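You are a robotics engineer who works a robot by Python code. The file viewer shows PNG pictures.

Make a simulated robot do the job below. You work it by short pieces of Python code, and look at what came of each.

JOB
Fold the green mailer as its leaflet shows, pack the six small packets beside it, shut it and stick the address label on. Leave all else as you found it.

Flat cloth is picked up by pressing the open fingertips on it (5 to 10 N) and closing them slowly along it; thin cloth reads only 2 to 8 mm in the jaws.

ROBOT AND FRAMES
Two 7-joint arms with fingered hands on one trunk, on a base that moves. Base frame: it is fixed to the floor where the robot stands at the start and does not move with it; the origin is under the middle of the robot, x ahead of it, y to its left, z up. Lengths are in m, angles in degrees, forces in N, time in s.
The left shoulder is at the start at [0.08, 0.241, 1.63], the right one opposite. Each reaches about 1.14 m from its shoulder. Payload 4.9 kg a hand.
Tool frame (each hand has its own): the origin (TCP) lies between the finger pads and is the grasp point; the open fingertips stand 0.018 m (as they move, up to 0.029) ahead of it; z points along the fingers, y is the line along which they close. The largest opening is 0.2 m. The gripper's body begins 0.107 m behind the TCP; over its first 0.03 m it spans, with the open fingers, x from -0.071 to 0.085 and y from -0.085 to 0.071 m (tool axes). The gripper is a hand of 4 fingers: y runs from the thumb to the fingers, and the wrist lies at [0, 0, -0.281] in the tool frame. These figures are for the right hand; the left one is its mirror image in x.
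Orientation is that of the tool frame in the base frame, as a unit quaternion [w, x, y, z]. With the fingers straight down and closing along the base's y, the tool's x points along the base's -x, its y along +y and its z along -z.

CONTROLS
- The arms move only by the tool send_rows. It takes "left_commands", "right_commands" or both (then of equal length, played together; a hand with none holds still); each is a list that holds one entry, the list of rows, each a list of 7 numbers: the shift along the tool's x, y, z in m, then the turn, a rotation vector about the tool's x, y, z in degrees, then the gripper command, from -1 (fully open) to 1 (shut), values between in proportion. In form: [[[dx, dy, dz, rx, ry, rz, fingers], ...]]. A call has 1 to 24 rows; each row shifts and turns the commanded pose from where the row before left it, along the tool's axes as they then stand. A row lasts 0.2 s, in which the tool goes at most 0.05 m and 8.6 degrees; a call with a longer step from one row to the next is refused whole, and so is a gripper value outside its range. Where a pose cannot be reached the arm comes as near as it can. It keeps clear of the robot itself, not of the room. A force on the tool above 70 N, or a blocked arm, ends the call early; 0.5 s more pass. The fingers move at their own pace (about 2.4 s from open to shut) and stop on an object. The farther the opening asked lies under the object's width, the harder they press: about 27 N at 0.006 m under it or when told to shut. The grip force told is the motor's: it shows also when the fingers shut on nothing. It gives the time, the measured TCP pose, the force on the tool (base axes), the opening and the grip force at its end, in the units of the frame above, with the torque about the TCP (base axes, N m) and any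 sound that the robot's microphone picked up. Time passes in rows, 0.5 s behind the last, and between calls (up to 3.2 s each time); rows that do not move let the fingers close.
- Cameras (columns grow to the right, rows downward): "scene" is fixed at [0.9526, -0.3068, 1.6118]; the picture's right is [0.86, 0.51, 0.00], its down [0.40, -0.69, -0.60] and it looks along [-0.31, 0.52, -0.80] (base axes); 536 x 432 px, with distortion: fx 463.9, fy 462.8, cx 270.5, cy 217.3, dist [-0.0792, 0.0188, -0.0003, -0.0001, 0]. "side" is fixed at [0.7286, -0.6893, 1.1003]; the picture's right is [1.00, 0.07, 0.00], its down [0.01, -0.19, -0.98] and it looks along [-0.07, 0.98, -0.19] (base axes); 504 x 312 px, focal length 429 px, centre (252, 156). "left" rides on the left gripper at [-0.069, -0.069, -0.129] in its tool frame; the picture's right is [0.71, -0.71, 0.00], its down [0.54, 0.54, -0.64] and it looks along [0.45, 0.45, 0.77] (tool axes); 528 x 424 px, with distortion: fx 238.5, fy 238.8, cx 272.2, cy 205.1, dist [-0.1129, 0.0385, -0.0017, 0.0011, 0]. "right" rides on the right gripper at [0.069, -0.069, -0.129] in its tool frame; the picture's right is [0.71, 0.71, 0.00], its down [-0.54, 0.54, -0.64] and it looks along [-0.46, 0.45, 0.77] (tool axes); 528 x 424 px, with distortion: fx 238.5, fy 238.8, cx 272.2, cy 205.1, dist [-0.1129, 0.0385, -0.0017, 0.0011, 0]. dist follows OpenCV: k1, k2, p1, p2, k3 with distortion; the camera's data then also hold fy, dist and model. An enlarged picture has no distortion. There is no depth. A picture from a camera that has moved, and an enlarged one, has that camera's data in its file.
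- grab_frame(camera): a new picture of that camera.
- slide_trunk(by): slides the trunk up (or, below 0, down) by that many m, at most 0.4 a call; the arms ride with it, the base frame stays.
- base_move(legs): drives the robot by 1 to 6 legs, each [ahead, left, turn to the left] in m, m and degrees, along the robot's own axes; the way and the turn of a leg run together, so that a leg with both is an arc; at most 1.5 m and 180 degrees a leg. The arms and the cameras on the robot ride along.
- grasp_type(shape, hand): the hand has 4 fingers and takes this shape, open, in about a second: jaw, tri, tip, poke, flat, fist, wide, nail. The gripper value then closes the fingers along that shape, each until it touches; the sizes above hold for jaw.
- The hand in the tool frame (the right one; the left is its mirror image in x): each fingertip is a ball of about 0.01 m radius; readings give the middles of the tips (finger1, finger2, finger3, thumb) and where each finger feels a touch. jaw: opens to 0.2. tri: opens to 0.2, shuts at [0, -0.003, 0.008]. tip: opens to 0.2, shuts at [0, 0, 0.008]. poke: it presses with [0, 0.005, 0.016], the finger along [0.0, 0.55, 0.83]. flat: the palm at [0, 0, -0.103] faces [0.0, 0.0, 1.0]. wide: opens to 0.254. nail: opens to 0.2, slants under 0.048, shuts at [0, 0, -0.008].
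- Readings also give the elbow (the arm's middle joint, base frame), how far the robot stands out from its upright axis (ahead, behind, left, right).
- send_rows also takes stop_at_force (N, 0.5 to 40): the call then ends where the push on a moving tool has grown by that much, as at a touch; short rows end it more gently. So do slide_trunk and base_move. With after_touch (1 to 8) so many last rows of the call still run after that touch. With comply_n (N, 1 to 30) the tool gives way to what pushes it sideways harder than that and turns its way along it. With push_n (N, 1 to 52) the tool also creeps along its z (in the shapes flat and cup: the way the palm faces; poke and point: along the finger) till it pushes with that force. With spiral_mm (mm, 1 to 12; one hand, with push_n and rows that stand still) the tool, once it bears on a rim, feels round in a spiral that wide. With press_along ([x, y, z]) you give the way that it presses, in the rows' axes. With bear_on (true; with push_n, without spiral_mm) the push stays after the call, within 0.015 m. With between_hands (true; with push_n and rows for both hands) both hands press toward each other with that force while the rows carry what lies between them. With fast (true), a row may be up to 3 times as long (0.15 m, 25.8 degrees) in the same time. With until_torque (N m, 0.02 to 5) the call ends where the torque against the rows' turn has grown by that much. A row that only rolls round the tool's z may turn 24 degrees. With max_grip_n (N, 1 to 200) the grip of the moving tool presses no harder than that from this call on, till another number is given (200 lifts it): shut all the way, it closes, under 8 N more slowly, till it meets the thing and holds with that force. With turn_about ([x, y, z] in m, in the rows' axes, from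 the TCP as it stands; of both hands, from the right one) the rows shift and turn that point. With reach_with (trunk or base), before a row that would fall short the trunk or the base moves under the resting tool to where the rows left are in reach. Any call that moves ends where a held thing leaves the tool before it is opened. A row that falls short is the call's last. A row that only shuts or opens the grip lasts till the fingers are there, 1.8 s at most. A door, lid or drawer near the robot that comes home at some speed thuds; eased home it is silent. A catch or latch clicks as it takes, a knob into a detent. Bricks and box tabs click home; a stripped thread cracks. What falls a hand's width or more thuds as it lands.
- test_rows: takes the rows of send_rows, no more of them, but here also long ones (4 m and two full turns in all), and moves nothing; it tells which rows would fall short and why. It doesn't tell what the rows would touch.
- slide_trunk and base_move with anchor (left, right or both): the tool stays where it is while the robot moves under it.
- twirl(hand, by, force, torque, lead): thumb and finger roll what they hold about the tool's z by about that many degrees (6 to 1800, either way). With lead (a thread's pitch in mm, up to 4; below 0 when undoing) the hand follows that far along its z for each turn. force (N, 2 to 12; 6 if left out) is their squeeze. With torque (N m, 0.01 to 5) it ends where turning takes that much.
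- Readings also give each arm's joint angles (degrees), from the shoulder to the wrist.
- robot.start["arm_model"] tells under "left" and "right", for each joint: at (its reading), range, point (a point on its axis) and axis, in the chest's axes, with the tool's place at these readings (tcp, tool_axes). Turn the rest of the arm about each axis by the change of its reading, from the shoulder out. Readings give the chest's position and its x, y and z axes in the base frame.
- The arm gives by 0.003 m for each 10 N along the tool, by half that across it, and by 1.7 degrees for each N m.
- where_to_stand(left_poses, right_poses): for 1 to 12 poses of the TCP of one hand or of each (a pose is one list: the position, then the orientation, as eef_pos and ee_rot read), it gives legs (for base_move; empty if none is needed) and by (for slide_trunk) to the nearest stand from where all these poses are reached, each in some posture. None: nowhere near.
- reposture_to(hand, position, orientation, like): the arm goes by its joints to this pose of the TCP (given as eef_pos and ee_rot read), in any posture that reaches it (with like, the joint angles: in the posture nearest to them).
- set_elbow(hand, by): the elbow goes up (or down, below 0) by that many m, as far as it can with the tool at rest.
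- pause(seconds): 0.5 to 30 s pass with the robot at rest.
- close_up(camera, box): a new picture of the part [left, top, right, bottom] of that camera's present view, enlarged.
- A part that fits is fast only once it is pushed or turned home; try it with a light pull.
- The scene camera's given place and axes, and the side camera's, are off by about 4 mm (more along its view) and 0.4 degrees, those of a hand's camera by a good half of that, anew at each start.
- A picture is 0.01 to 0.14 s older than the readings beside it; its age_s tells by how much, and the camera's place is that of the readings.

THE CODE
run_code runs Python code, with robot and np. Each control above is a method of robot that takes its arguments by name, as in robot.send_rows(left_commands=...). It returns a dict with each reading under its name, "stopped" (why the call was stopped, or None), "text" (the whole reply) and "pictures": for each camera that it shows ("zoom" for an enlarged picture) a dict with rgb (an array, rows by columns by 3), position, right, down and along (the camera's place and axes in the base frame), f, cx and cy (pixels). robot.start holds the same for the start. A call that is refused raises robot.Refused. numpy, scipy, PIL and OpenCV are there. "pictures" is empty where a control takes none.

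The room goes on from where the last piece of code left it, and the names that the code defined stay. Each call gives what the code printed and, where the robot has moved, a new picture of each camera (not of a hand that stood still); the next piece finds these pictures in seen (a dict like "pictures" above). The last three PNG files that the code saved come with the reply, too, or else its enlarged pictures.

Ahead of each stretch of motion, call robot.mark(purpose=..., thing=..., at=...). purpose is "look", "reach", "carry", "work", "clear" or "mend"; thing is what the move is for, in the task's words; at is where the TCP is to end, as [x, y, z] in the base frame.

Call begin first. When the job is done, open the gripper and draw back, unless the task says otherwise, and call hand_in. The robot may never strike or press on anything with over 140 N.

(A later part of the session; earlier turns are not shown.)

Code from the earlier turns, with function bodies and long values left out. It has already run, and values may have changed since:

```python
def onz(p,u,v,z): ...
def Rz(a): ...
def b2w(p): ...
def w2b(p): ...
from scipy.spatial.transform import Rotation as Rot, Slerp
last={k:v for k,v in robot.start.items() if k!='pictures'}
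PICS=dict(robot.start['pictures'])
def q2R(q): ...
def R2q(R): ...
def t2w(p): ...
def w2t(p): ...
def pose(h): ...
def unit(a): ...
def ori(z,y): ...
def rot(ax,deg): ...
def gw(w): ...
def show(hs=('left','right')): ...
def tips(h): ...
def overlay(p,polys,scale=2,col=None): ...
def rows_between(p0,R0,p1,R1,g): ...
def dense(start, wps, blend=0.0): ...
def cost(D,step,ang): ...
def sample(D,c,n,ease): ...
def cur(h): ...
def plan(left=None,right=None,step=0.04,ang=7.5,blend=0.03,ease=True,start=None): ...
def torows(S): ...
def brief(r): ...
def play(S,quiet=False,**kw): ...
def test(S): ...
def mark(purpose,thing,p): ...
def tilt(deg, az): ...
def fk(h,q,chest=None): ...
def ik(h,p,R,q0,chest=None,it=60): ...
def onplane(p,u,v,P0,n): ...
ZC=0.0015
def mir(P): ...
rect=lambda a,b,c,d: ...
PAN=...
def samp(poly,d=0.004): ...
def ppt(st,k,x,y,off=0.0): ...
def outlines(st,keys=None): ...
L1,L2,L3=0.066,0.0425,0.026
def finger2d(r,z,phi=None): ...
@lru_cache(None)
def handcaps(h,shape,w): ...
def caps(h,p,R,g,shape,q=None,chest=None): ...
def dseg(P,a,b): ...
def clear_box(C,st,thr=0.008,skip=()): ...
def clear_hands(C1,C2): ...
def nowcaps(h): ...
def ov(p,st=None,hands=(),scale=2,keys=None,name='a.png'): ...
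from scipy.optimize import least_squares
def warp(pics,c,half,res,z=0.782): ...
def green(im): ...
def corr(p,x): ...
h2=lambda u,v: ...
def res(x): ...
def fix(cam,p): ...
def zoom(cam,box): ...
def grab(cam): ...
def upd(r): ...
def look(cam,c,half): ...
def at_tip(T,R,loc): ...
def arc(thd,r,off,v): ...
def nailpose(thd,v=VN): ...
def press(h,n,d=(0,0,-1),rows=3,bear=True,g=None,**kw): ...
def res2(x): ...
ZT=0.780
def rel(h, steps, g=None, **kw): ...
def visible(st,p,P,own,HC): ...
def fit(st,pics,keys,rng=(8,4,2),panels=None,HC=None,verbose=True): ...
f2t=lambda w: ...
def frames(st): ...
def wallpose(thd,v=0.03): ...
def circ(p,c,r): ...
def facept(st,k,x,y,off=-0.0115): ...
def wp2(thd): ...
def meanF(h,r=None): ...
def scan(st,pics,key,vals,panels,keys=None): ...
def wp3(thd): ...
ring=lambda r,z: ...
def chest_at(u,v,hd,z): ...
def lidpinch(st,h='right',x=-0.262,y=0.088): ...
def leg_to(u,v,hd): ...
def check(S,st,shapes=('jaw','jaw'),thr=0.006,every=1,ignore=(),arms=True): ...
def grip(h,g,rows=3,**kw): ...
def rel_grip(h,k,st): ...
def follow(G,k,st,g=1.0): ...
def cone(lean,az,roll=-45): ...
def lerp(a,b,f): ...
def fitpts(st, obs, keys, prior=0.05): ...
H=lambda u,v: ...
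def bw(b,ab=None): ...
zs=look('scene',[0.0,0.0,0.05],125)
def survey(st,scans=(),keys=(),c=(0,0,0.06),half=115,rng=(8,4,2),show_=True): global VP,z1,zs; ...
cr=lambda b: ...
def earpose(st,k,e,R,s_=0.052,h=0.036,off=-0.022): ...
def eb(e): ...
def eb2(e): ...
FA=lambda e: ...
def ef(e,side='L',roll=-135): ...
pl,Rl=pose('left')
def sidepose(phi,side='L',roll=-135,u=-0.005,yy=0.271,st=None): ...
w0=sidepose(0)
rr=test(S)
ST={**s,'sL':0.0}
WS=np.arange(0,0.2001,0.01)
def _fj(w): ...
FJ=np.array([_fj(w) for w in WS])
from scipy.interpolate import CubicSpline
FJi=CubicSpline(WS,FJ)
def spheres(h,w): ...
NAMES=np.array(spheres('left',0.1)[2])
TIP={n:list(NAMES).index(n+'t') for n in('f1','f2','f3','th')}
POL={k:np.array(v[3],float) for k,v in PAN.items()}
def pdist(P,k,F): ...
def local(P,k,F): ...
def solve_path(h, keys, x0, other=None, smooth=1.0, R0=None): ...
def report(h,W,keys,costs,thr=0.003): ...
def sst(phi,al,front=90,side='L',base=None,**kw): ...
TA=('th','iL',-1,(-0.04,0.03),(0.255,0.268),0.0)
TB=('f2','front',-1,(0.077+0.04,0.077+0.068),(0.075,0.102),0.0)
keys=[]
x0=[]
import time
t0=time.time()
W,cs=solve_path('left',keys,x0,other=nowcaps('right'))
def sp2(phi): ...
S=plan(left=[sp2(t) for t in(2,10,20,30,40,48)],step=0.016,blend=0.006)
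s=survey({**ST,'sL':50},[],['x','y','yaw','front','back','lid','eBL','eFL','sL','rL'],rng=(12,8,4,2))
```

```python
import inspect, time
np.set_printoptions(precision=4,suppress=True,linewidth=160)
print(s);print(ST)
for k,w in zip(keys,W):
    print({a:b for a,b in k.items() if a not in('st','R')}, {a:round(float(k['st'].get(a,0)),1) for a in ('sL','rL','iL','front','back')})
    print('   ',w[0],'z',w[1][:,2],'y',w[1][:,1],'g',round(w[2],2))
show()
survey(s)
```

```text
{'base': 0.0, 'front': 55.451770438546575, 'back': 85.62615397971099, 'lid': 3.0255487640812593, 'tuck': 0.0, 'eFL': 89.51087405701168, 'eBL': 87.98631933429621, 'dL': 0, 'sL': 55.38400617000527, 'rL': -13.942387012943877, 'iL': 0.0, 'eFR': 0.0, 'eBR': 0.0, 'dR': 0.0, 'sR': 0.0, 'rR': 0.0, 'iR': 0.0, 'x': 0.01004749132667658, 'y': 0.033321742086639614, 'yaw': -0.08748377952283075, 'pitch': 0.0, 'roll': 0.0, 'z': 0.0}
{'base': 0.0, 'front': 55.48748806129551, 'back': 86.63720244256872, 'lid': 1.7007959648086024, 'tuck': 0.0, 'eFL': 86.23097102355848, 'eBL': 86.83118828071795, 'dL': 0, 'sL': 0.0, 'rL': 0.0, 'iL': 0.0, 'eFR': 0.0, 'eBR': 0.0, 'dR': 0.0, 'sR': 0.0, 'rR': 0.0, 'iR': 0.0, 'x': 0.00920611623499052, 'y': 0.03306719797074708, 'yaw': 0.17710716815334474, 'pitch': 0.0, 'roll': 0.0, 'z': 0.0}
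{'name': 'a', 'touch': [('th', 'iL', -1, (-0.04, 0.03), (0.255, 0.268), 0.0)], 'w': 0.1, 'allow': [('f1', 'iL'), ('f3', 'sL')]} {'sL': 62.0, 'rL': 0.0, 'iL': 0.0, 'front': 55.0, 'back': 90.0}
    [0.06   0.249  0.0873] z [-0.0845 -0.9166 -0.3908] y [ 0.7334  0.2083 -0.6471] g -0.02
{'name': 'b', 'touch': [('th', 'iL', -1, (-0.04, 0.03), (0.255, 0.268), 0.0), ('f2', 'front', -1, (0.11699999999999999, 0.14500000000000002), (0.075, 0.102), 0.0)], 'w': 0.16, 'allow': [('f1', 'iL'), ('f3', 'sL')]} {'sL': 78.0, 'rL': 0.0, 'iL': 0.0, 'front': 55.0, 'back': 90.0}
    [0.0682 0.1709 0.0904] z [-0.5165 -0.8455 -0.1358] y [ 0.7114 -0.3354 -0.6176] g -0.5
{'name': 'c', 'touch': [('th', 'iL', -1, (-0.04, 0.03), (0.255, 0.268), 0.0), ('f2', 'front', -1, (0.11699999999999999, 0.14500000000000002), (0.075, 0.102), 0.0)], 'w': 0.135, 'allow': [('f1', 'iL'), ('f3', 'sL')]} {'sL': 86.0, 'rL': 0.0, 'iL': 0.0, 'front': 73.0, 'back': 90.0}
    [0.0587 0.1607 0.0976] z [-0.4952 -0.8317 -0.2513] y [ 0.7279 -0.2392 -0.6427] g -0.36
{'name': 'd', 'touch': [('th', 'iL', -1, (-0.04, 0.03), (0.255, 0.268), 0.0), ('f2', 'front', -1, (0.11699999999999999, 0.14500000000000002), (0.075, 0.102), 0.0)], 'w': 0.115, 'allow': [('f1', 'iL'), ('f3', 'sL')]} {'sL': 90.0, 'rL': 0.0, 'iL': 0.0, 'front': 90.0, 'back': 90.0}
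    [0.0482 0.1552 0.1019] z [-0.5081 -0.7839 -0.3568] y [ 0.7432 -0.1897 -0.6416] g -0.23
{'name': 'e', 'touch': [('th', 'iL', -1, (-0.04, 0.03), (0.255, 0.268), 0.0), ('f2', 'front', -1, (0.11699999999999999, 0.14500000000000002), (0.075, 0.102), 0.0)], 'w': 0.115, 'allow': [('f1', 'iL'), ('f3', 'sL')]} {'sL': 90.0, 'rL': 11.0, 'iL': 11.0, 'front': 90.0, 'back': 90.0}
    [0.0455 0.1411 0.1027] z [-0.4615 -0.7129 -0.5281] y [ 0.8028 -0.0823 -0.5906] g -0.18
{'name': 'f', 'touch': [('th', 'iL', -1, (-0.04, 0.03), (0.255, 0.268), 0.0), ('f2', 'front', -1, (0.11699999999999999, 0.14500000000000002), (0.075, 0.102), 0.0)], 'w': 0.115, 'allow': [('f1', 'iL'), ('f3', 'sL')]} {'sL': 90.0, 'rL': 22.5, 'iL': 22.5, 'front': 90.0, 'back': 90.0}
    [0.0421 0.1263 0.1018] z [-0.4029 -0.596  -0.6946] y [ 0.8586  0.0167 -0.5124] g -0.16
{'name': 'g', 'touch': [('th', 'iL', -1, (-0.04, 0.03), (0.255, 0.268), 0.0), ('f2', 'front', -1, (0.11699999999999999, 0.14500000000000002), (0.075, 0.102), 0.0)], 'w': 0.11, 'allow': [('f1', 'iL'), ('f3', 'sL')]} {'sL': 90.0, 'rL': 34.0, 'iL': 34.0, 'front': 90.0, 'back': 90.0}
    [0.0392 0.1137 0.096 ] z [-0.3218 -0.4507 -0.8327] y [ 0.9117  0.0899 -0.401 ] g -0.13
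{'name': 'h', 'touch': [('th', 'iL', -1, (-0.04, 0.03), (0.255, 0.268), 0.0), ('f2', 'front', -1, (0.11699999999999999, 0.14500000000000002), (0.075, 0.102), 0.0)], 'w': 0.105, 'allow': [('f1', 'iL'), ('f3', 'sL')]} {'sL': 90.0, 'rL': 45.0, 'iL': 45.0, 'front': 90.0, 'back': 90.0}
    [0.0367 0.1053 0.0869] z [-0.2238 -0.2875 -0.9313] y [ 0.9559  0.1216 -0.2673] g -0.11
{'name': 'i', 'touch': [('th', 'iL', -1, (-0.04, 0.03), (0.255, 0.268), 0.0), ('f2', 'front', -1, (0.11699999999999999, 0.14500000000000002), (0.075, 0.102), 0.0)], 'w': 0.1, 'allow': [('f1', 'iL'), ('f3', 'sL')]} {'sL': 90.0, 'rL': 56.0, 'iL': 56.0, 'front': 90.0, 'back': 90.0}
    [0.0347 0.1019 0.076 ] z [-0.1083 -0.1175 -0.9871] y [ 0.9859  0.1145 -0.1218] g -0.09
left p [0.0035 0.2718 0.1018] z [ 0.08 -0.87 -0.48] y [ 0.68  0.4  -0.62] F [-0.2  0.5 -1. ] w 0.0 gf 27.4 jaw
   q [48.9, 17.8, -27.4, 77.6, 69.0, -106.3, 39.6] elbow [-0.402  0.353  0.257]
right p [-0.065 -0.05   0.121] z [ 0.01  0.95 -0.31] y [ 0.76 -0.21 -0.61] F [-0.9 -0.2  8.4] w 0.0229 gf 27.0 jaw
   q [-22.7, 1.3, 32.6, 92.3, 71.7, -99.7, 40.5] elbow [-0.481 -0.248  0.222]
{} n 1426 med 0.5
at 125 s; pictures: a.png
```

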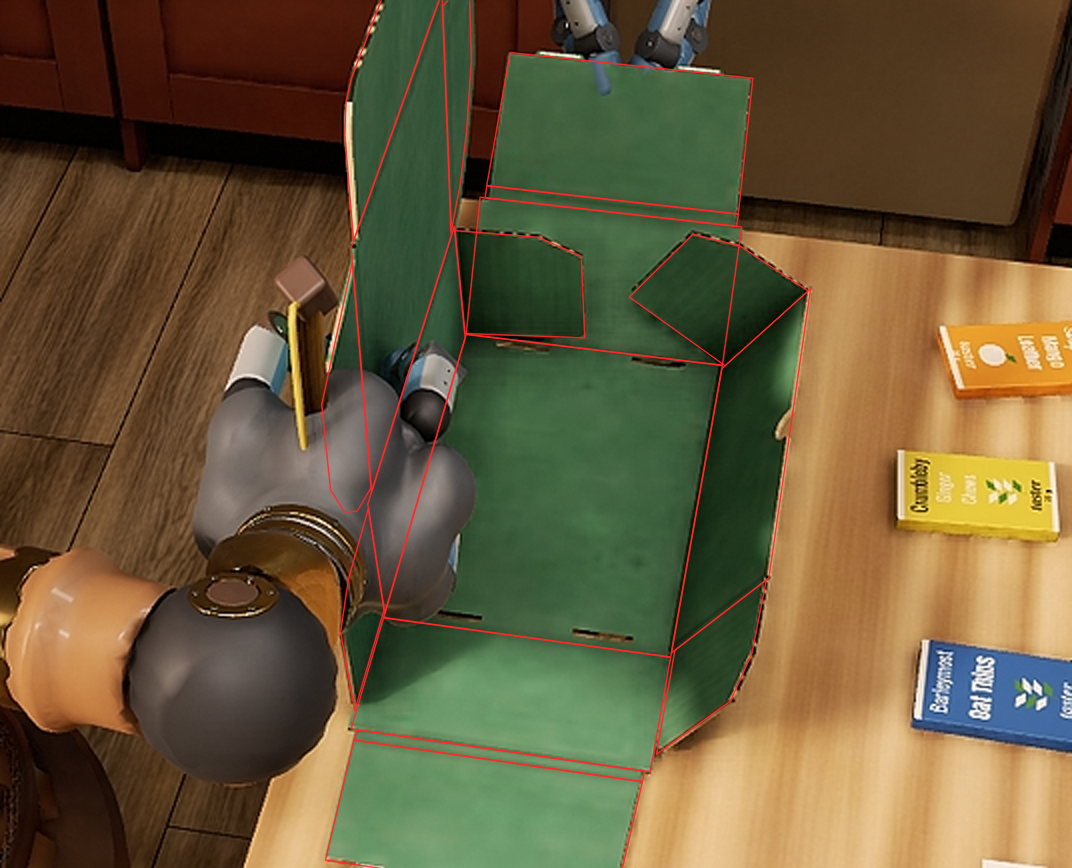

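```python
print(leg_to(-0.47,0,0))
mark('reach','left side wall of the mailer',pose('left')[0])
r=upd(robot.base_move(legs=[leg_to(-0.47,0,0)],anchor='both'));brief(r);show()
print(w2t([*last['robot x, y, heading'][:2],0]),last['robot x, y, heading'],last['chest position'])
s=survey(s,keys=('x','y','yaw','front','back','lid','sL','rL','eFL','eBL'))
```

```text
[0.1433743518722581, 0.0032864592788627903, -0.012461795824137312]
t 130.8 stopped: None | right_touch: [[0.0021, -0.0068, 0.0051], [-0.0045, -0.0015, 0.0047], [-0.0111, -0.0029, 0.0049], [0.0047, -0.0163, 0.0051]] | cut short: leg 1
left p [0.0049 0.2725 0.1012] z [ 0.08 -0.87 -0.48] y [ 0.67  0.41 -0.62] F [0.3 0.1 0. ] w 0.0 gf 27.0 jaw
   q [87.1, 5.4, -56.2, 94.3, 66.0, -115.4, 38.9] elbow [-0.377  0.305  0.23 ]
right p [-0.0648 -0.05    0.1208] z [ 0.01  0.95 -0.31] y [ 0.76 -0.21 -0.62] F [-2.3  1.4  9.9] w 0.023 gf 27.1 jaw
   q [-23.0, -15.6, 27.1, 106.4, 79.2, -92.7, 41.9] elbow [-0.484 -0.291  0.232]
[-0.4943  0.0013 -0.78  ] [0.0887, 0.2856, 19.5] [0.0915, 0.2856, 1.45]
{'x': 10.6, 'y': 33.2, 'yaw': -0.3, 'front': 55.4, 'back': 85.6, 'lid': 3.2, 'sL': 55.4, 'rL': -13.1, 'eFL': 89.8, 'eBL': 88.0} n 1448 med 0.53
at 131 s; pictures: scene, side, a.png
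```

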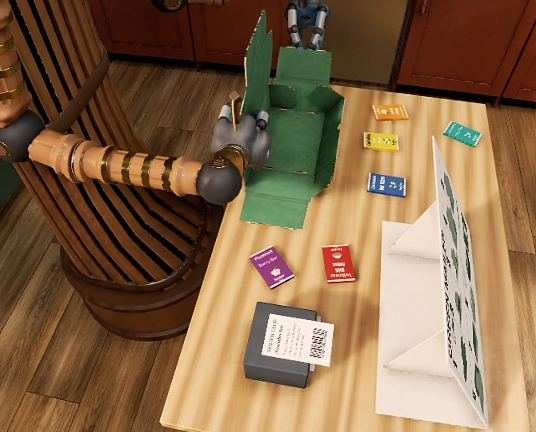

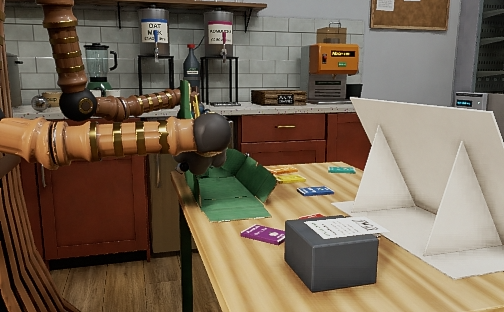

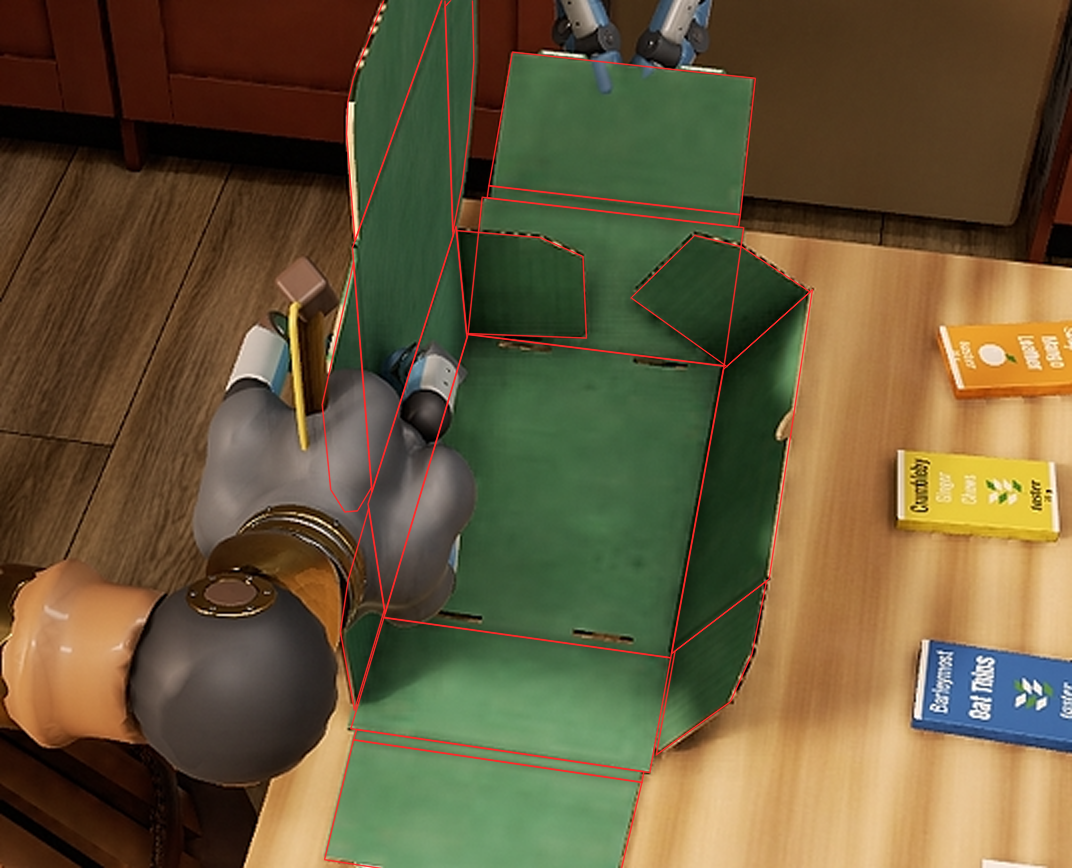

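```python
print([j['range'] for j in robot.start['arm_model']['left']['joints']] if 'joints' in robot.start['arm_model']['left'] else robot.start['arm_model']['left'])
ST={**ST,'x':s['x'],'y':s['y'],'yaw':s['yaw']}
W0,keys0=list(W),list(keys)
FT=('f2','front',-1,(0.112,0.145),(0.075,0.102),0.0)
ext=[]
for nm,al,w,yr in(('j',132,0.08,(0.25,0.266)),('k',150,0.062,(0.245,0.262)),('l',166,0.05,(0.243,0.258)),('m',180,0.044,(0.243,0.256))):
    ext.append(dict(name=nm,st=sst(90,al),touch=[('th','iL',-1,(-0.04,0.035),yr,0.0),('f2','front',-1,(0.10,0.145),(0.07,0.102),0.0),('f3','sL',-1,(-0.03,0.066),(0.14,0.19),0.0)],w=w,allow=[('f1','iL'),('f3','sL')],R=ori(tilt(8,-30),[1,0,0])))
for k in keys: k['st']={**k['st'],'x':ST['x'],'y':ST['y'],'yaw':ST['yaw']}
keys=keys0+ext
x0=[np.r_[w[0],Rot.from_matrix(w[1]@k['R'].T).as_rotvec(),0.1*(1-w[2])] for w,k in zip(W0,keys0)]+[np.r_[0.045+0.006*i,0.105+0.008*i,0.06-0.008*i,0,0,0,k['w']] for i,k in enumerate(ext)]
t=time.time();W,cs=solve_path('left',keys,x0,other=nowcaps('right'));print(time.time()-t)
report('left',W,keys,cs)
for w in W: print(w[0],w[1][:,2].round(2),w[1][:,1].round(2),round(w[2],2))
```

```text
{'at': [12.94, 10.7, 6.36, 104.11, -1.24, -114.59, 70.29], 'range': [[-107.0, 107.0], [-66.0, 124.0], [-147.0, 147.0], [2.0, 147.0], [-164.0, 164.0], [-115.0, 115.0], [-172.0, 172.0]], 'point': [[0.0736, 0.2396, 0.1109], [0.074, 0.2397, 0.0006], [0.0988, 0.2454, -0.1311], [0.1949, 0.2721, -0.4307], [0.3244, 0.3176, -0.4125], [0.5639, 0.4036, -0.2941], [0.5644, 0.4036, -0.3641]], 'axis': [[-0.0037, -0.0008, 1.0], [0.224, -0.9746, 0.0001], [-0.1846, -0.0424, 0.9819], [0.3286, -0.9442, 0.021], [-0.8533, -0.3063, -0.4219], [0.3373, -0.9414, 0.0014], [-0.0064, -0.0008, 1.0]], 'slides': [False, False, False, False, False, False, False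], 'tcp': [0.5657, 0.4038, -0.5748], 'tool_axes': [[-1.0, 0.0, -0.0064], [0.0, 1.0, 0.0008], [0.0064, 0.0008, -1.0]]}
5.029543399810791
a c0.1 lean 67 az 85 w 0.102 ik 0.000 q6 -105 q7 34 tips [[3, 198, 128], [89, 191, 129], [92, 224, 49], [6, 232, 49]] {'thd:iL': 0, 'the:iL': -1, 'tht:iL': 0}
b c1.1 lean 82 az 59 w 0.152 ik 0.000 q6 -114 q7 3 tips [[-7, 160, 143], [96, 96, 157], [116, 102, 37], [13, 166, 23]] {'f2e:front': 1, 'f2t:front': 0, 'the:iL': 1, 'tht:iL': 0}
c c0.5 lean 76 az 59 w 0.136 ik 0.000 q6 -109 q7 17 tips [[-12, 139, 144], [82, 82, 150], [102, 102, 43], [8, 160, 37]] {'f2e:front': 1, 'f2t:front': 0, 'the:iL': 1, 'tht:iL': 0}
d c0.4 lean 69 az 57 w 0.124 ik 0.000 q6 -108 q7 23 tips [[-18, 129, 142], [66, 74, 145], [89, 102, 50], [4, 158, 47]] {'f2e:front': 1, 'f2t:front': 0, 'the:iL': 1, 'tht:iL': 0}
e c0.2 lean 58 az 57 w 0.120 ik 0.000 q6 -104 q7 31 tips [[-23, 108, 139], [60, 54, 140], [88, 97, 55], [6, 151, 55]] {'f2e:front': 1, 'f2t:front': 0, 'the:iL': 1, 'tht:iL': 0}
f c0.1 lean 46 az 56 w 0.117 ik 0.000 q6 -102 q7 40 tips [[-29, 87, 131], [52, 34, 130], [89, 90, 60], [7, 144, 61]] {'f2e:front': 1, 'f2t:front': 0, 'the:iL': 2, 'tht:iL': 0}
g c0.1 lean 34 az 54 w 0.114 ik 0.000 q6 -100 q7 46 tips [[-33, 71, 116], [45, 18, 115], [89, 84, 62], [10, 137, 63]] {'f2e:front': 1, 'f2t:front': 0, 'the:iL': 2, 'tht:iL': 0}
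h c0.3 lean 24 az 53 w 0.110 ik 0.000 q6 -99 q7 52 tips [[-34, 62, 97], [41, 10, 95], [89, 80, 59], [13, 132, 60]] {'f2e:front': 1, 'f2t:front': 0, 'f3t:sL': 2, 'the:iL': 2, 'tht:iL': 0}
i c0.6 lean 15 az 52 w 0.106 ik 0.000 q6 -98 q7 55 tips [[-33, 61, 76], [40, 10, 75], [89, 81, 51], [15, 131, 53]] {'f2e:front': 1, 'f2t:front': 0, 'f3e:sL': 3, 'f3t:sL': 2, 'the:iL': 1, 'tht:iL': 0}
j c2.2 lean 11 az 49 w 0.089 ik 0.000 q6 -98 q7 54 tips [[-18, 70, 61], [43, 23, 60], [89, 83, 45], [27, 130, 46]] {'f2e:front': 1, 'f2t:front': 0, 'f3e:sL': 1, 'f3t:sL': 0, 'the:iL': 0, 'tht:iL': 0}
k c2.1 lean 6 az 30 w 0.072 ik 0.000 q6 -98 q7 54 tips [[-3, 80, 52], [46, 38, 49], [89, 87, 43], [39, 130, 45]] {'f2e:front': 1, 'f2t:front': 0, 'f3e:sL': 1, 'f3t:sL': 0, 'the:iL': 0, 'tht:iL': 0}
l c2.2 lean 5 az -69 w 0.057 ik 0.000 q6 -99 q7 57 tips [[11, 89, 42], [52, 53, 37], [88, 93, 40], [48, 130, 44]] {'f2e:front': 1, 'f2t:front': 0, 'f3e:sL': 1, 'f3t:sL': 0, 'thd:iL': 1, 'the:iL': -1, 'tht:iL': 0}
m c3.5 lean 18 az -103 w 0.043 ik 0.000 q6 -104 q7 62 tips [[25, 99, 31], [58, 69, 24], [88, 100, 35], [56, 130, 43]] {'f2e:front': 1, 'f2t:front': 0, 'f3e:sL': 0, 'f3t:sL': 0, 'thm:iL': 3, 'thd:iL': 1, 'the:iL': -1, 'tht:iL': 0}
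[0.06   0.2515 0.092 ] [-0.09 -0.92 -0.39] [ 0.73  0.21 -0.65] -0.02
[0.0699 0.1706 0.0912] [-0.52 -0.85 -0.13] [ 0.71 -0.34 -0.62] -0.52
[0.0602 0.1603 0.0956] [-0.5  -0.83 -0.25] [ 0.73 -0.24 -0.64] -0.36
[0.0504 0.155  0.0986] [-0.51 -0.78 -0.35] [ 0.74 -0.2  -0.64] -0.24
[0.0477 0.1415 0.1013] [-0.47 -0.71 -0.52] [ 0.8  -0.08 -0.6 ] -0.2
[0.0442 0.1267 0.1011] [-0.41 -0.6  -0.69] [ 0.85  0.02 -0.52] -0.17
[0.0412 0.114  0.0956] [-0.33 -0.45 -0.83] [ 0.91  0.09 -0.4 ] -0.14
[0.04   0.1065 0.0851] [-0.24 -0.32 -0.92] [ 0.95  0.13 -0.3 ] -0.1
[0.04   0.1055 0.0714] [-0.16 -0.21 -0.97] [ 0.97  0.16 -0.2 ] -0.06
[0.0471 0.1104 0.061 ] [-0.13 -0.15 -0.98] [ 0.98  0.12 -0.15] 0.11
[0.0545 0.1171 0.0552] [-0.09 -0.05 -0.99] [ 0.99  0.07 -0.1 ] 0.28
[0.0613 0.1236 0.0486] [-0.03  0.08 -1.  ] [ 1.    0.05 -0.03] 0.43
[0.0675 0.1301 0.0407] [ 0.07  0.3  -0.95] [1.   0.01 0.07] 0.57
at 131 s; pictures: none, as the robot has not moved
```

```python
ka=dict(keys[0]);ka.update(name='a2',st=sst(74,0,front=55),near=[('f2',ppt(ST,'base',0.121,0.128,0.029),(600,600,600))],w=0.16,R=keys[1]['R'])
keys=[keys[0],ka]+keys[1:]
x0=[np.r_[w[0],Rot.from_matrix(w[1]@k['R'].T).as_rotvec(),0.1*(1-w[2])] for w,k in zip([W[0],W[1]]+W[1:],keys)]
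W,cs=solve_path('left',keys,x0,other=nowcaps('right'));report('left',W[:6],keys[:6],cs[:6])
def trace(h,S,every=1):
    F=frames(ST)
    for i,(p,R,g) in list(enumerate(S[h]))[::every]:
        P,rad,_=spheres(h,0.1*(1-g));P=P@R.T+p
        B=local(P[[TIP[f] for f in('th','f1','f2','f3')]],'base',F)
        # side angle that the hand holds
        print(i,(B*1000).round().astype(int).tolist(),'phi_th %.0f r %.0f'%(np.degrees(np.arctan2(B[0,2]-0.0015,B[0,1]-0.118)+np.arcsin(0.0115/np.hypot(B[0,2]-0.0015,B[0,1]-0.118))),1000*np.hypot(B[0,2]-0.0015,B[0,1]-0.118)),'w %.3f'%(0.1*(1-g)))
S=plan(left=W[:3],step=0.012,ang=4,blend=0.004);trace('left',S)
test(S)
```

```text
a c0.1 lean 67 az 85 w 0.102 ik 0.000 q6 -105 q7 34 tips [[3, 198, 128], [89, 191, 129], [92, 224, 49], [6, 232, 49]] {'thd:iL': 0, 'the:iL': -1, 'tht:iL': 0}
a2 c0.9 lean 79 az 62 w 0.152 ik 0.000 q6 -112 q7 10 tips [[-5, 170, 141], [102, 112, 150], [121, 128, 31], [14, 186, 22]] {'the:iL': 1, 'tht:iL': 0}
b c1.1 lean 80 az 57 w 0.154 ik 0.000 q6 -114 q7 5 tips [[-9, 160, 142], [92, 91, 155], [114, 102, 34], [13, 170, 22]] {'f2e:front': 1, 'f2t:front': 0, 'the:iL': 1, 'tht:iL': 0}
c c0.5 lean 74 az 58 w 0.138 ik 0.000 q6 -110 q7 17 tips [[-14, 139, 143], [80, 80, 149], [101, 102, 41], [7, 162, 36]] {'f2e:front': 1, 'f2t:front': 0, 'the:iL': 1, 'tht:iL': 0}
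d c0.4 lean 69 az 56 w 0.125 ik 0.000 q6 -109 q7 23 tips [[-19, 129, 141], [66, 72, 144], [89, 102, 48], [3, 159, 46]] {'f2e:front': 1, 'f2t:front': 0, 'the:iL': 1, 'tht:iL': 0}
e c0.2 lean 58 az 57 w 0.121 ik 0.000 q6 -106 q7 32 tips [[-23, 108, 139], [60, 54, 139], [88, 97, 55], [5, 152, 54]] {'f2e:front': 1, 'f2t:front': 0, 'the:iL': 1, 'tht:iL': 0}
0 [[-13, 228, 104], [1, 230, 104], [0, 236, 91], [-14, 235, 91]] phi_th 47 r 150 w 0.000
1 [[-11, 225, 106], [10, 226, 106], [9, 236, 87], [-12, 234, 87]] phi_th 49 r 149 w 0.010
2 [[-8, 218, 110], [26, 219, 110], [26, 235, 80], [-9, 233, 80]] phi_th 52 r 148 w 0.029
3 [[-5, 212, 115], [43, 212, 115], [43, 233, 72], [-5, 233, 72]] phi_th 55 r 147 w 0.048
4 [[-2, 206, 120], [59, 205, 120], [60, 231, 64], [-1, 232, 64]] phi_th 58 r 147 w 0.067
5 [[1, 202, 124], [76, 197, 125], [78, 227, 56], [3, 232, 56]] phi_th 60 r 149 w 0.086
6 [[3, 197, 129], [89, 189, 129], [93, 222, 49], [6, 231, 48]] phi_th 62 r 150 w 0.103
7 [[1, 192, 131], [92, 177, 132], [98, 210, 46], [7, 224, 45]] phi_th 65 r 149 w 0.110
8 [[-1, 187, 133], [94, 166, 135], [102, 197, 43], [8, 218, 41]] phi_th 67 r 148 w 0.118
9 [[-2, 183, 135], [96, 155, 138], [107, 183, 40], [8, 211, 37]] phi_th 69 r 148 w 0.125
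10 [[-3, 179, 137], [98, 144, 141], [111, 169, 37], [10, 205, 33]] phi_th 70 r 148 w 0.132
11 [[-4, 175, 138], [100, 132, 144], [115, 155, 35], [11, 198, 29]] phi_th 72 r 148 w 0.139
12 [[-5, 172, 140], [101, 121, 147], [118, 141, 32], [12, 191, 25]] phi_th 73 r 148 w 0.146
13 [[-5, 169, 141], [101, 110, 150], [120, 125, 31], [14, 184, 22]] phi_th 74 r 148 w 0.152
14 [[-8, 163, 142], [95, 97, 153], [116, 110, 33], [13, 175, 22]] phi_th 77 r 147 w 0.153
15 [[-9, 160, 142], [92, 91, 155], [114, 102, 34], [13, 170, 22]] phi_th 78 r 147 w 0.154
every row is in reach
left fingertips at the last pose, as now bent (base frame): [[0.565, 0.62, 0.876], [0.569, 0.622, 0.863], [0.557, 0.625, 0.863], [0.552, 0.625, 0.875]]
at 131 s; pictures: scene, side
```

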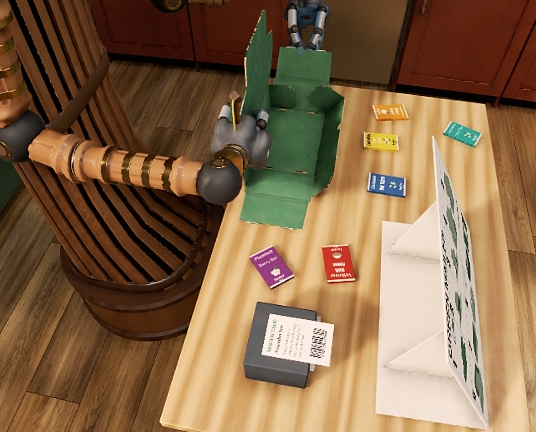

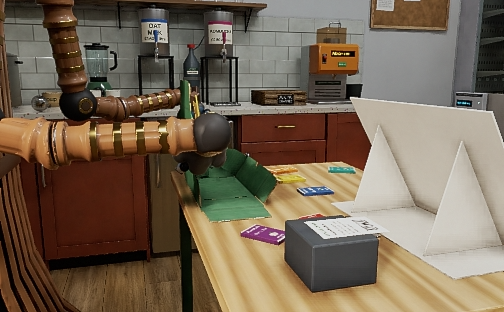

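```python
pr,Rr=pose('right')
S=plan(left=W[:3],right=[(pr+[0.005,0,-0.003],rot([0,1,0],-2)@Rr,1.0)],step=0.012,ang=4,blend=0.004)
mark('work','left side wall of the mailer',W[2][0])
play(S);show()
s=survey({**s,'sL':78,'rL':0,'back':89},scans=[('sL',np.arange(66,92,1),['sL','iL'])],keys=('x','y','yaw','front','back','lid','sL','rL','eFL','eBL'))
```

```text
t 134.4 stopped: None | left_touch: [-, [-0.0049, 0.0958, 0.018], -, -] | right_touch: [-, -, [-0.0114, -0.0031, 0.0042], [0.0039, -0.0154, 0.003]] | left joints allow a turn about the tool's z of: [180.0, -160.0] | right joints allow a turn about the tool's z of: [130.0, -210.0]
left p [0.0678 0.1713 0.0895] z [-0.54 -0.82 -0.17] y [ 0.71 -0.34 -0.62] F [-0.2  3.7  0. ] w 0.1515 gf 0.0 jaw
   q [34.3, 38.7, -56.6, 38.6, 100.3, -114.9, 7.0] elbow [-0.149  0.377  0.334]
right p [-0.0606 -0.0507  0.1199] z [ 0.03  0.95 -0.3 ] y [ 0.78 -0.21 -0.59] F [-0.8 -0.9  9.1] w 0.024 gf 26.5 jaw
   q [-22.7, -15.5, 27.0, 106.2, 79.4, -92.0, 40.1] elbow [-0.484 -0.29   0.229]
sL best 66.0 score 0.033 median 0.027
{'x': 14.3, 'y': 22.7, 'yaw': -0.1, 'front': 55.9, 'back': 82.5, 'lid': 11.4, 'sL': 59.0, 'rL': 8.9, 'eFL': 83.6, 'eBL': 77.5} n 368 med 0.85
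at 135 s; pictures: scene, right, left, side, a.png
```

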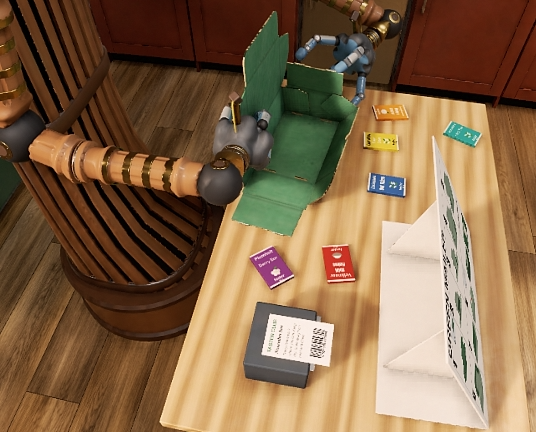

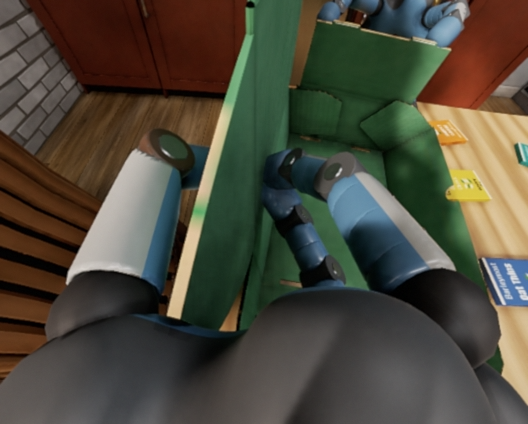

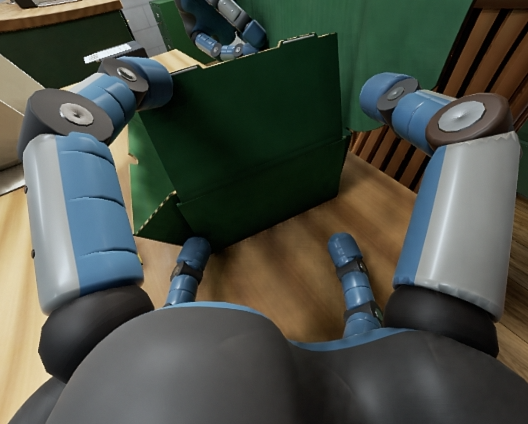

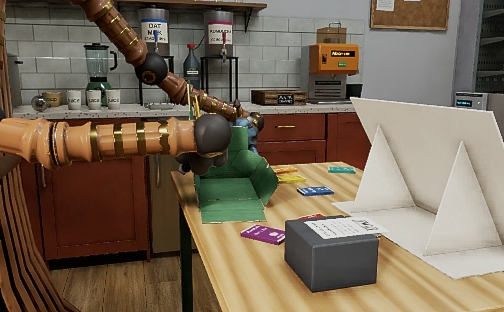

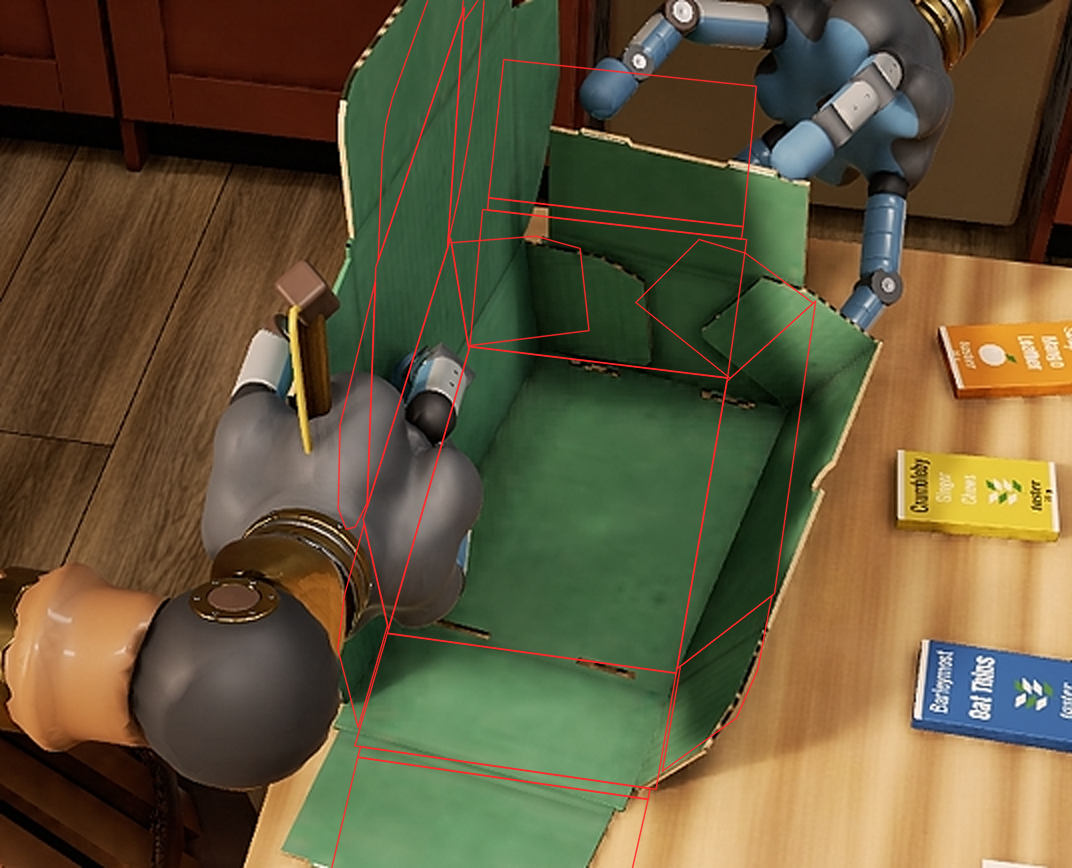

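```python
def H2(pic,u,v,z=0.003): return w2t(onz(pic,u/2,v/2,ZT+z))
pts={'slotBL':(595,368),'slotFL':(727,399),'slotBR':(465,629),'slotFR':(605,667),'cFL':(787,407),'cBL':(533,357)}
for k,p in pts.items(): print(k,H2(zs,*p))
a,b,c,d=[H2(zs,*pts[k]) for k in('slotBL','slotFL','slotBR','slotFR')]
cen=(a+b+c+d)/4;dv=(a+b-c-d)/2;yaw=-np.degrees(np.arctan2(dv[0],dv[1]));print(cen,yaw,np.linalg.norm(dv))
s={**ST,'x':cen[0],'y':cen[1],'yaw':yaw,'sL':75,'rL':0,'iL':0,'back':88,'lid':0}
s=survey(s,scans=[('sL',np.arange(60,95,1),['sL','iL']),('front',np.arange(45,80,1),['front','eFL'])],keys=('x','y','yaw','front','back','lid','sL','rL','eFL','eBL'))
print(local(tips('left'),'base',frames(s)))
```

```text
slotBL [0.0145 0.1328 0.003 ]
slotFL [0.0939 0.1197 0.003 ]
slotBR [-0.0221 -0.0866  0.003 ]
slotFR [ 0.0547 -0.0998  0.003 ]
cFL [0.1288 0.1191 0.003 ]
cBL [-0.0231  0.1358  0.003 ]
[0.0353 0.0165 0.003 ] -9.786602618686315 0.2226932890134271
sL best 94.0 score 0.094 median 0.066
front best 58.0 score 0.12 median 0.081
{'x': 33.5, 'y': 18.0, 'yaw': -8.9, 'front': 55.7, 'back': 87.2, 'lid': 7.4, 'sL': 91.5, 'rL': 7.1, 'eFL': 89.5, 'eBL': 84.3} n 1139 med 0.71
[[ 0.0611  0.1137  0.1682]
 [ 0.0762  0.1309  0.0314]
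 [-0.0372  0.1827  0.0226]
 [-0.0588  0.1681  0.1416]]
at 135 s; pictures: a.png
```

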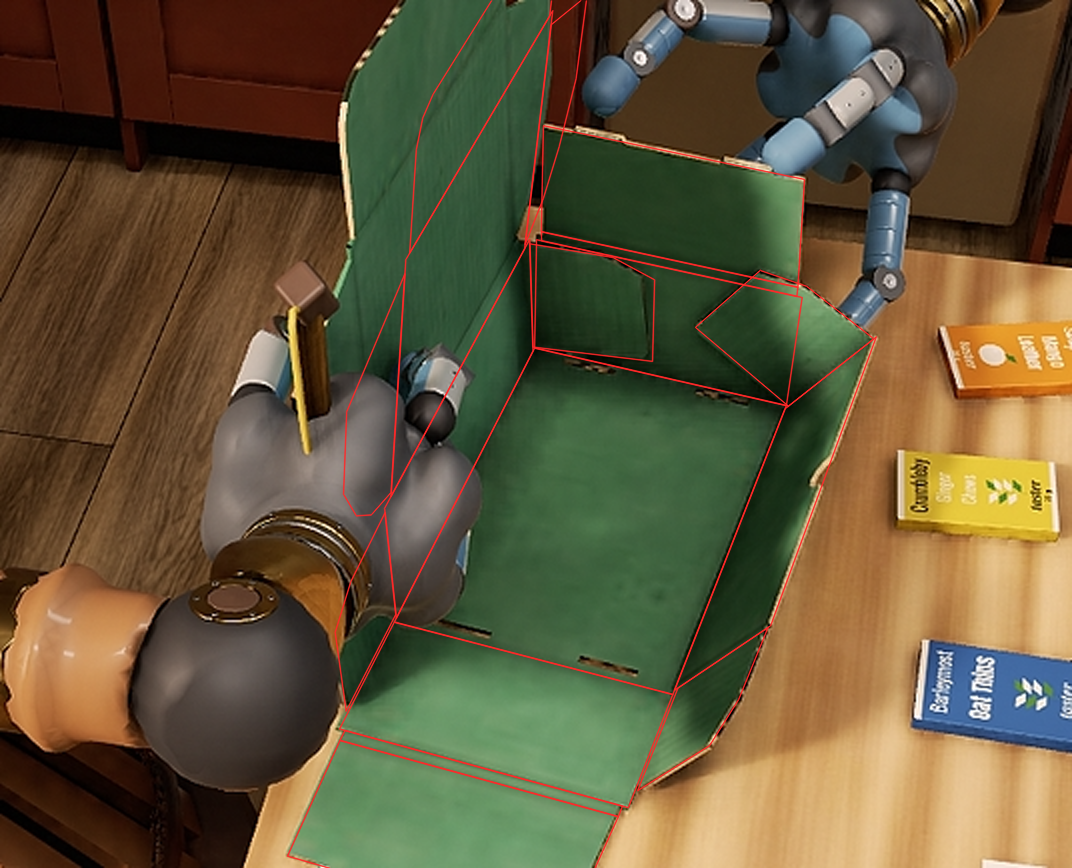

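```python
s=survey({**s,'lid':-2},scans=[('lid',np.arange(-12,10,1),['lid','dL','dR','tuck'])],keys=('x','y','yaw','front','back','lid','sL','rL','eFL','eBL'))
ST={**s}
def bp(u,v,z,st=None): return ppt(st or ST,'base',u/1000,v/1000,z/1000-ZC)
def X0(keys,Ws): return [np.r_[w[0],Rot.from_matrix(w[1]@k['R'].T).as_rotvec(),0.1*(1-w[2])] for w,k in zip(Ws,keys)]
pl,Rl=pose('left');Rb=Rz(np.radians(ST['yaw']))
def Rp(lean,az,y): return Rb@ori(tilt(lean,az),y)
kw=dict(back=ST['back'],lid=ST['lid'])
KA=[dict(name='A',st=sst(84,4,front=56,**kw),touch=[('th','iL',-1,(-0.056,-0.048),(0.255,0.268),0.0)],near=[('f2',bp(100,152,30),(400,400,400))],w=0.17,margin=0.008,R=Rp(68,78,[0.8,0,-0.6]),wr=6),
    dict(name='B',st=sst(86,4,front=56,**kw),touch=[('th','iL',-1,(-0.048,-0.036),(0.255,0.268),0.0)],near=[('f2',bp(123,130,28),(600,600,600))],w=0.18,margin=0.008,R=Rp(60,68,[0.8,0,-0.6]),wr=6),
    dict(name='C',st=sst(88,4,front=56,**kw),touch=[('th','iL',-1,(-0.044,-0.032),(0.255,0.268),0.0)],near=[('f2',bp(122,98,28),(600,600,600))],w=0.18,margin=0.008,R=Rp(58,60,[0.8,0,-0.6]),wr=6)]
WA,cs=solve_path('left',KA,X0(KA,[(pl+[0.02,-0.01,0],k['R'],-0.7) for k in KA]),other=nowcaps('right'));report('left',WA,KA,cs,thr=0.008)
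S=plan(left=WA,step=0.008,ang=3,blend=0.003);trace('left',S);test(S)
report('left',[(pl,Rl,gw(0.1515))],[dict(st=s,name='now')],[0],thr=0.01)
```

```text
lid best 9.0 score 0.069 median 0.049
{'x': 33.3, 'y': 17.4, 'yaw': -8.9, 'front': 55.6, 'back': 88.5, 'lid': 5.8, 'sL': 89.6, 'rL': 10.0, 'eFL': 88.5, 'eBL': 84.8} n 1140 med 0.67
A c0.6 lean 66 az 65 w 0.172 ik 0.000 q6 -105 q7 26 tips [[-48, 140, 151], [81, 101, 154], [100, 152, 30], [-29, 192, 27]] {'f1m:iL': 8, 'the:iL': 1, 'tht:iL': 0}
B c0.4 lean 62 az 57 w 0.186 ik 0.000 q6 -106 q7 20 tips [[-44, 135, 149], [87, 72, 157], [123, 130, 28], [-8, 193, 20]] {'the:iL': 1, 'tht:iL': 0}
C c0.8 lean 62 az 47 w 0.187 ik 0.000 q6 -109 q7 15 tips [[-41, 130, 152], [78, 45, 157], [122, 98, 28], [3, 183, 23]] {'the:iL': 1, 'tht:iL': 0}
0 [[-58, 170, 142], [52, 117, 155], [73, 131, 34], [-38, 183, 22]] phi_th 74 r 149 w 0.154
1 [[-58, 167, 143], [54, 115, 155], [75, 132, 34], [-37, 184, 22]] phi_th 75 r 150 w 0.155
2 [[-56, 163, 145], [59, 113, 155], [80, 135, 33], [-35, 186, 22]] phi_th 77 r 150 w 0.158
3 [[-55, 158, 146], [64, 110, 155], [84, 139, 32], [-34, 187, 23]] phi_th 79 r 150 w 0.161
4 [[-53, 153, 148], [69, 107, 155], [89, 142, 31], [-32, 188, 24]] phi_th 81 r 150 w 0.164
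5 [[-51, 148, 149], [74, 105, 154], [94, 146, 30], [-31, 190, 25]] phi_th 83 r 151 w 0.167
6 [[-49, 143, 150], [79, 102, 154], [98, 150, 30], [-30, 191, 26]] phi_th 85 r 151 w 0.170
7 [[-47, 140, 150], [82, 97, 154], [103, 149, 30], [-27, 192, 26]] phi_th 86 r 150 w 0.173
8 [[-46, 138, 150], [84, 89, 155], [110, 143, 29], [-21, 192, 24]] phi_th 87 r 150 w 0.178
9 [[-45, 136, 149], [86, 80, 156], [117, 136, 29], [-14, 193, 22]] phi_th 87 r 149 w 0.182
10 [[-44, 135, 149], [87, 72, 157], [123, 129, 28], [-8, 193, 20]] phi_th 88 r 148 w 0.186
11 [[-43, 134, 150], [85, 64, 157], [123, 120, 28], [-5, 190, 21]] phi_th 88 r 149 w 0.186
12 [[-42, 132, 151], [82, 56, 157], [123, 111, 28], [-2, 188, 22]] phi_th 89 r 150 w 0.186
13 [[-41, 131, 151], [79, 48, 157], [122, 103, 28], [2, 185, 22]] phi_th 90 r 150 w 0.187
14 [[-41, 130, 152], [78, 45, 157], [122, 98, 28], [3, 183, 23]] phi_th 90 r 151 w 0.187
every row is in reach
left fingertips at the last pose, as now bent (base frame): [[0.642, 0.54, 0.932], [0.672, 0.595, 0.815], [0.559, 0.646, 0.815], [0.531, 0.595, 0.922]]
now c0.0 lean 80 az 57 w 0.151 ik 0.000 q6 -114 q7 5 tips [[-58, 169, 141], [51, 117, 154], [72, 131, 35], [-37, 183, 22]] {'f2e:eFL': 5, 'f2t:eFL': 4, 'thd:dL': 5, 'the:dL': 4, 'tht:dL': 5, 'f2d:sL': 10, 'f2e:sL': 2, 'f2t:sL': 1, 'f1d:iL': 8, 'f1e:iL': 1, 'f1t:iL': 0}
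at 135 s; pictures: scene, side, a.png
```

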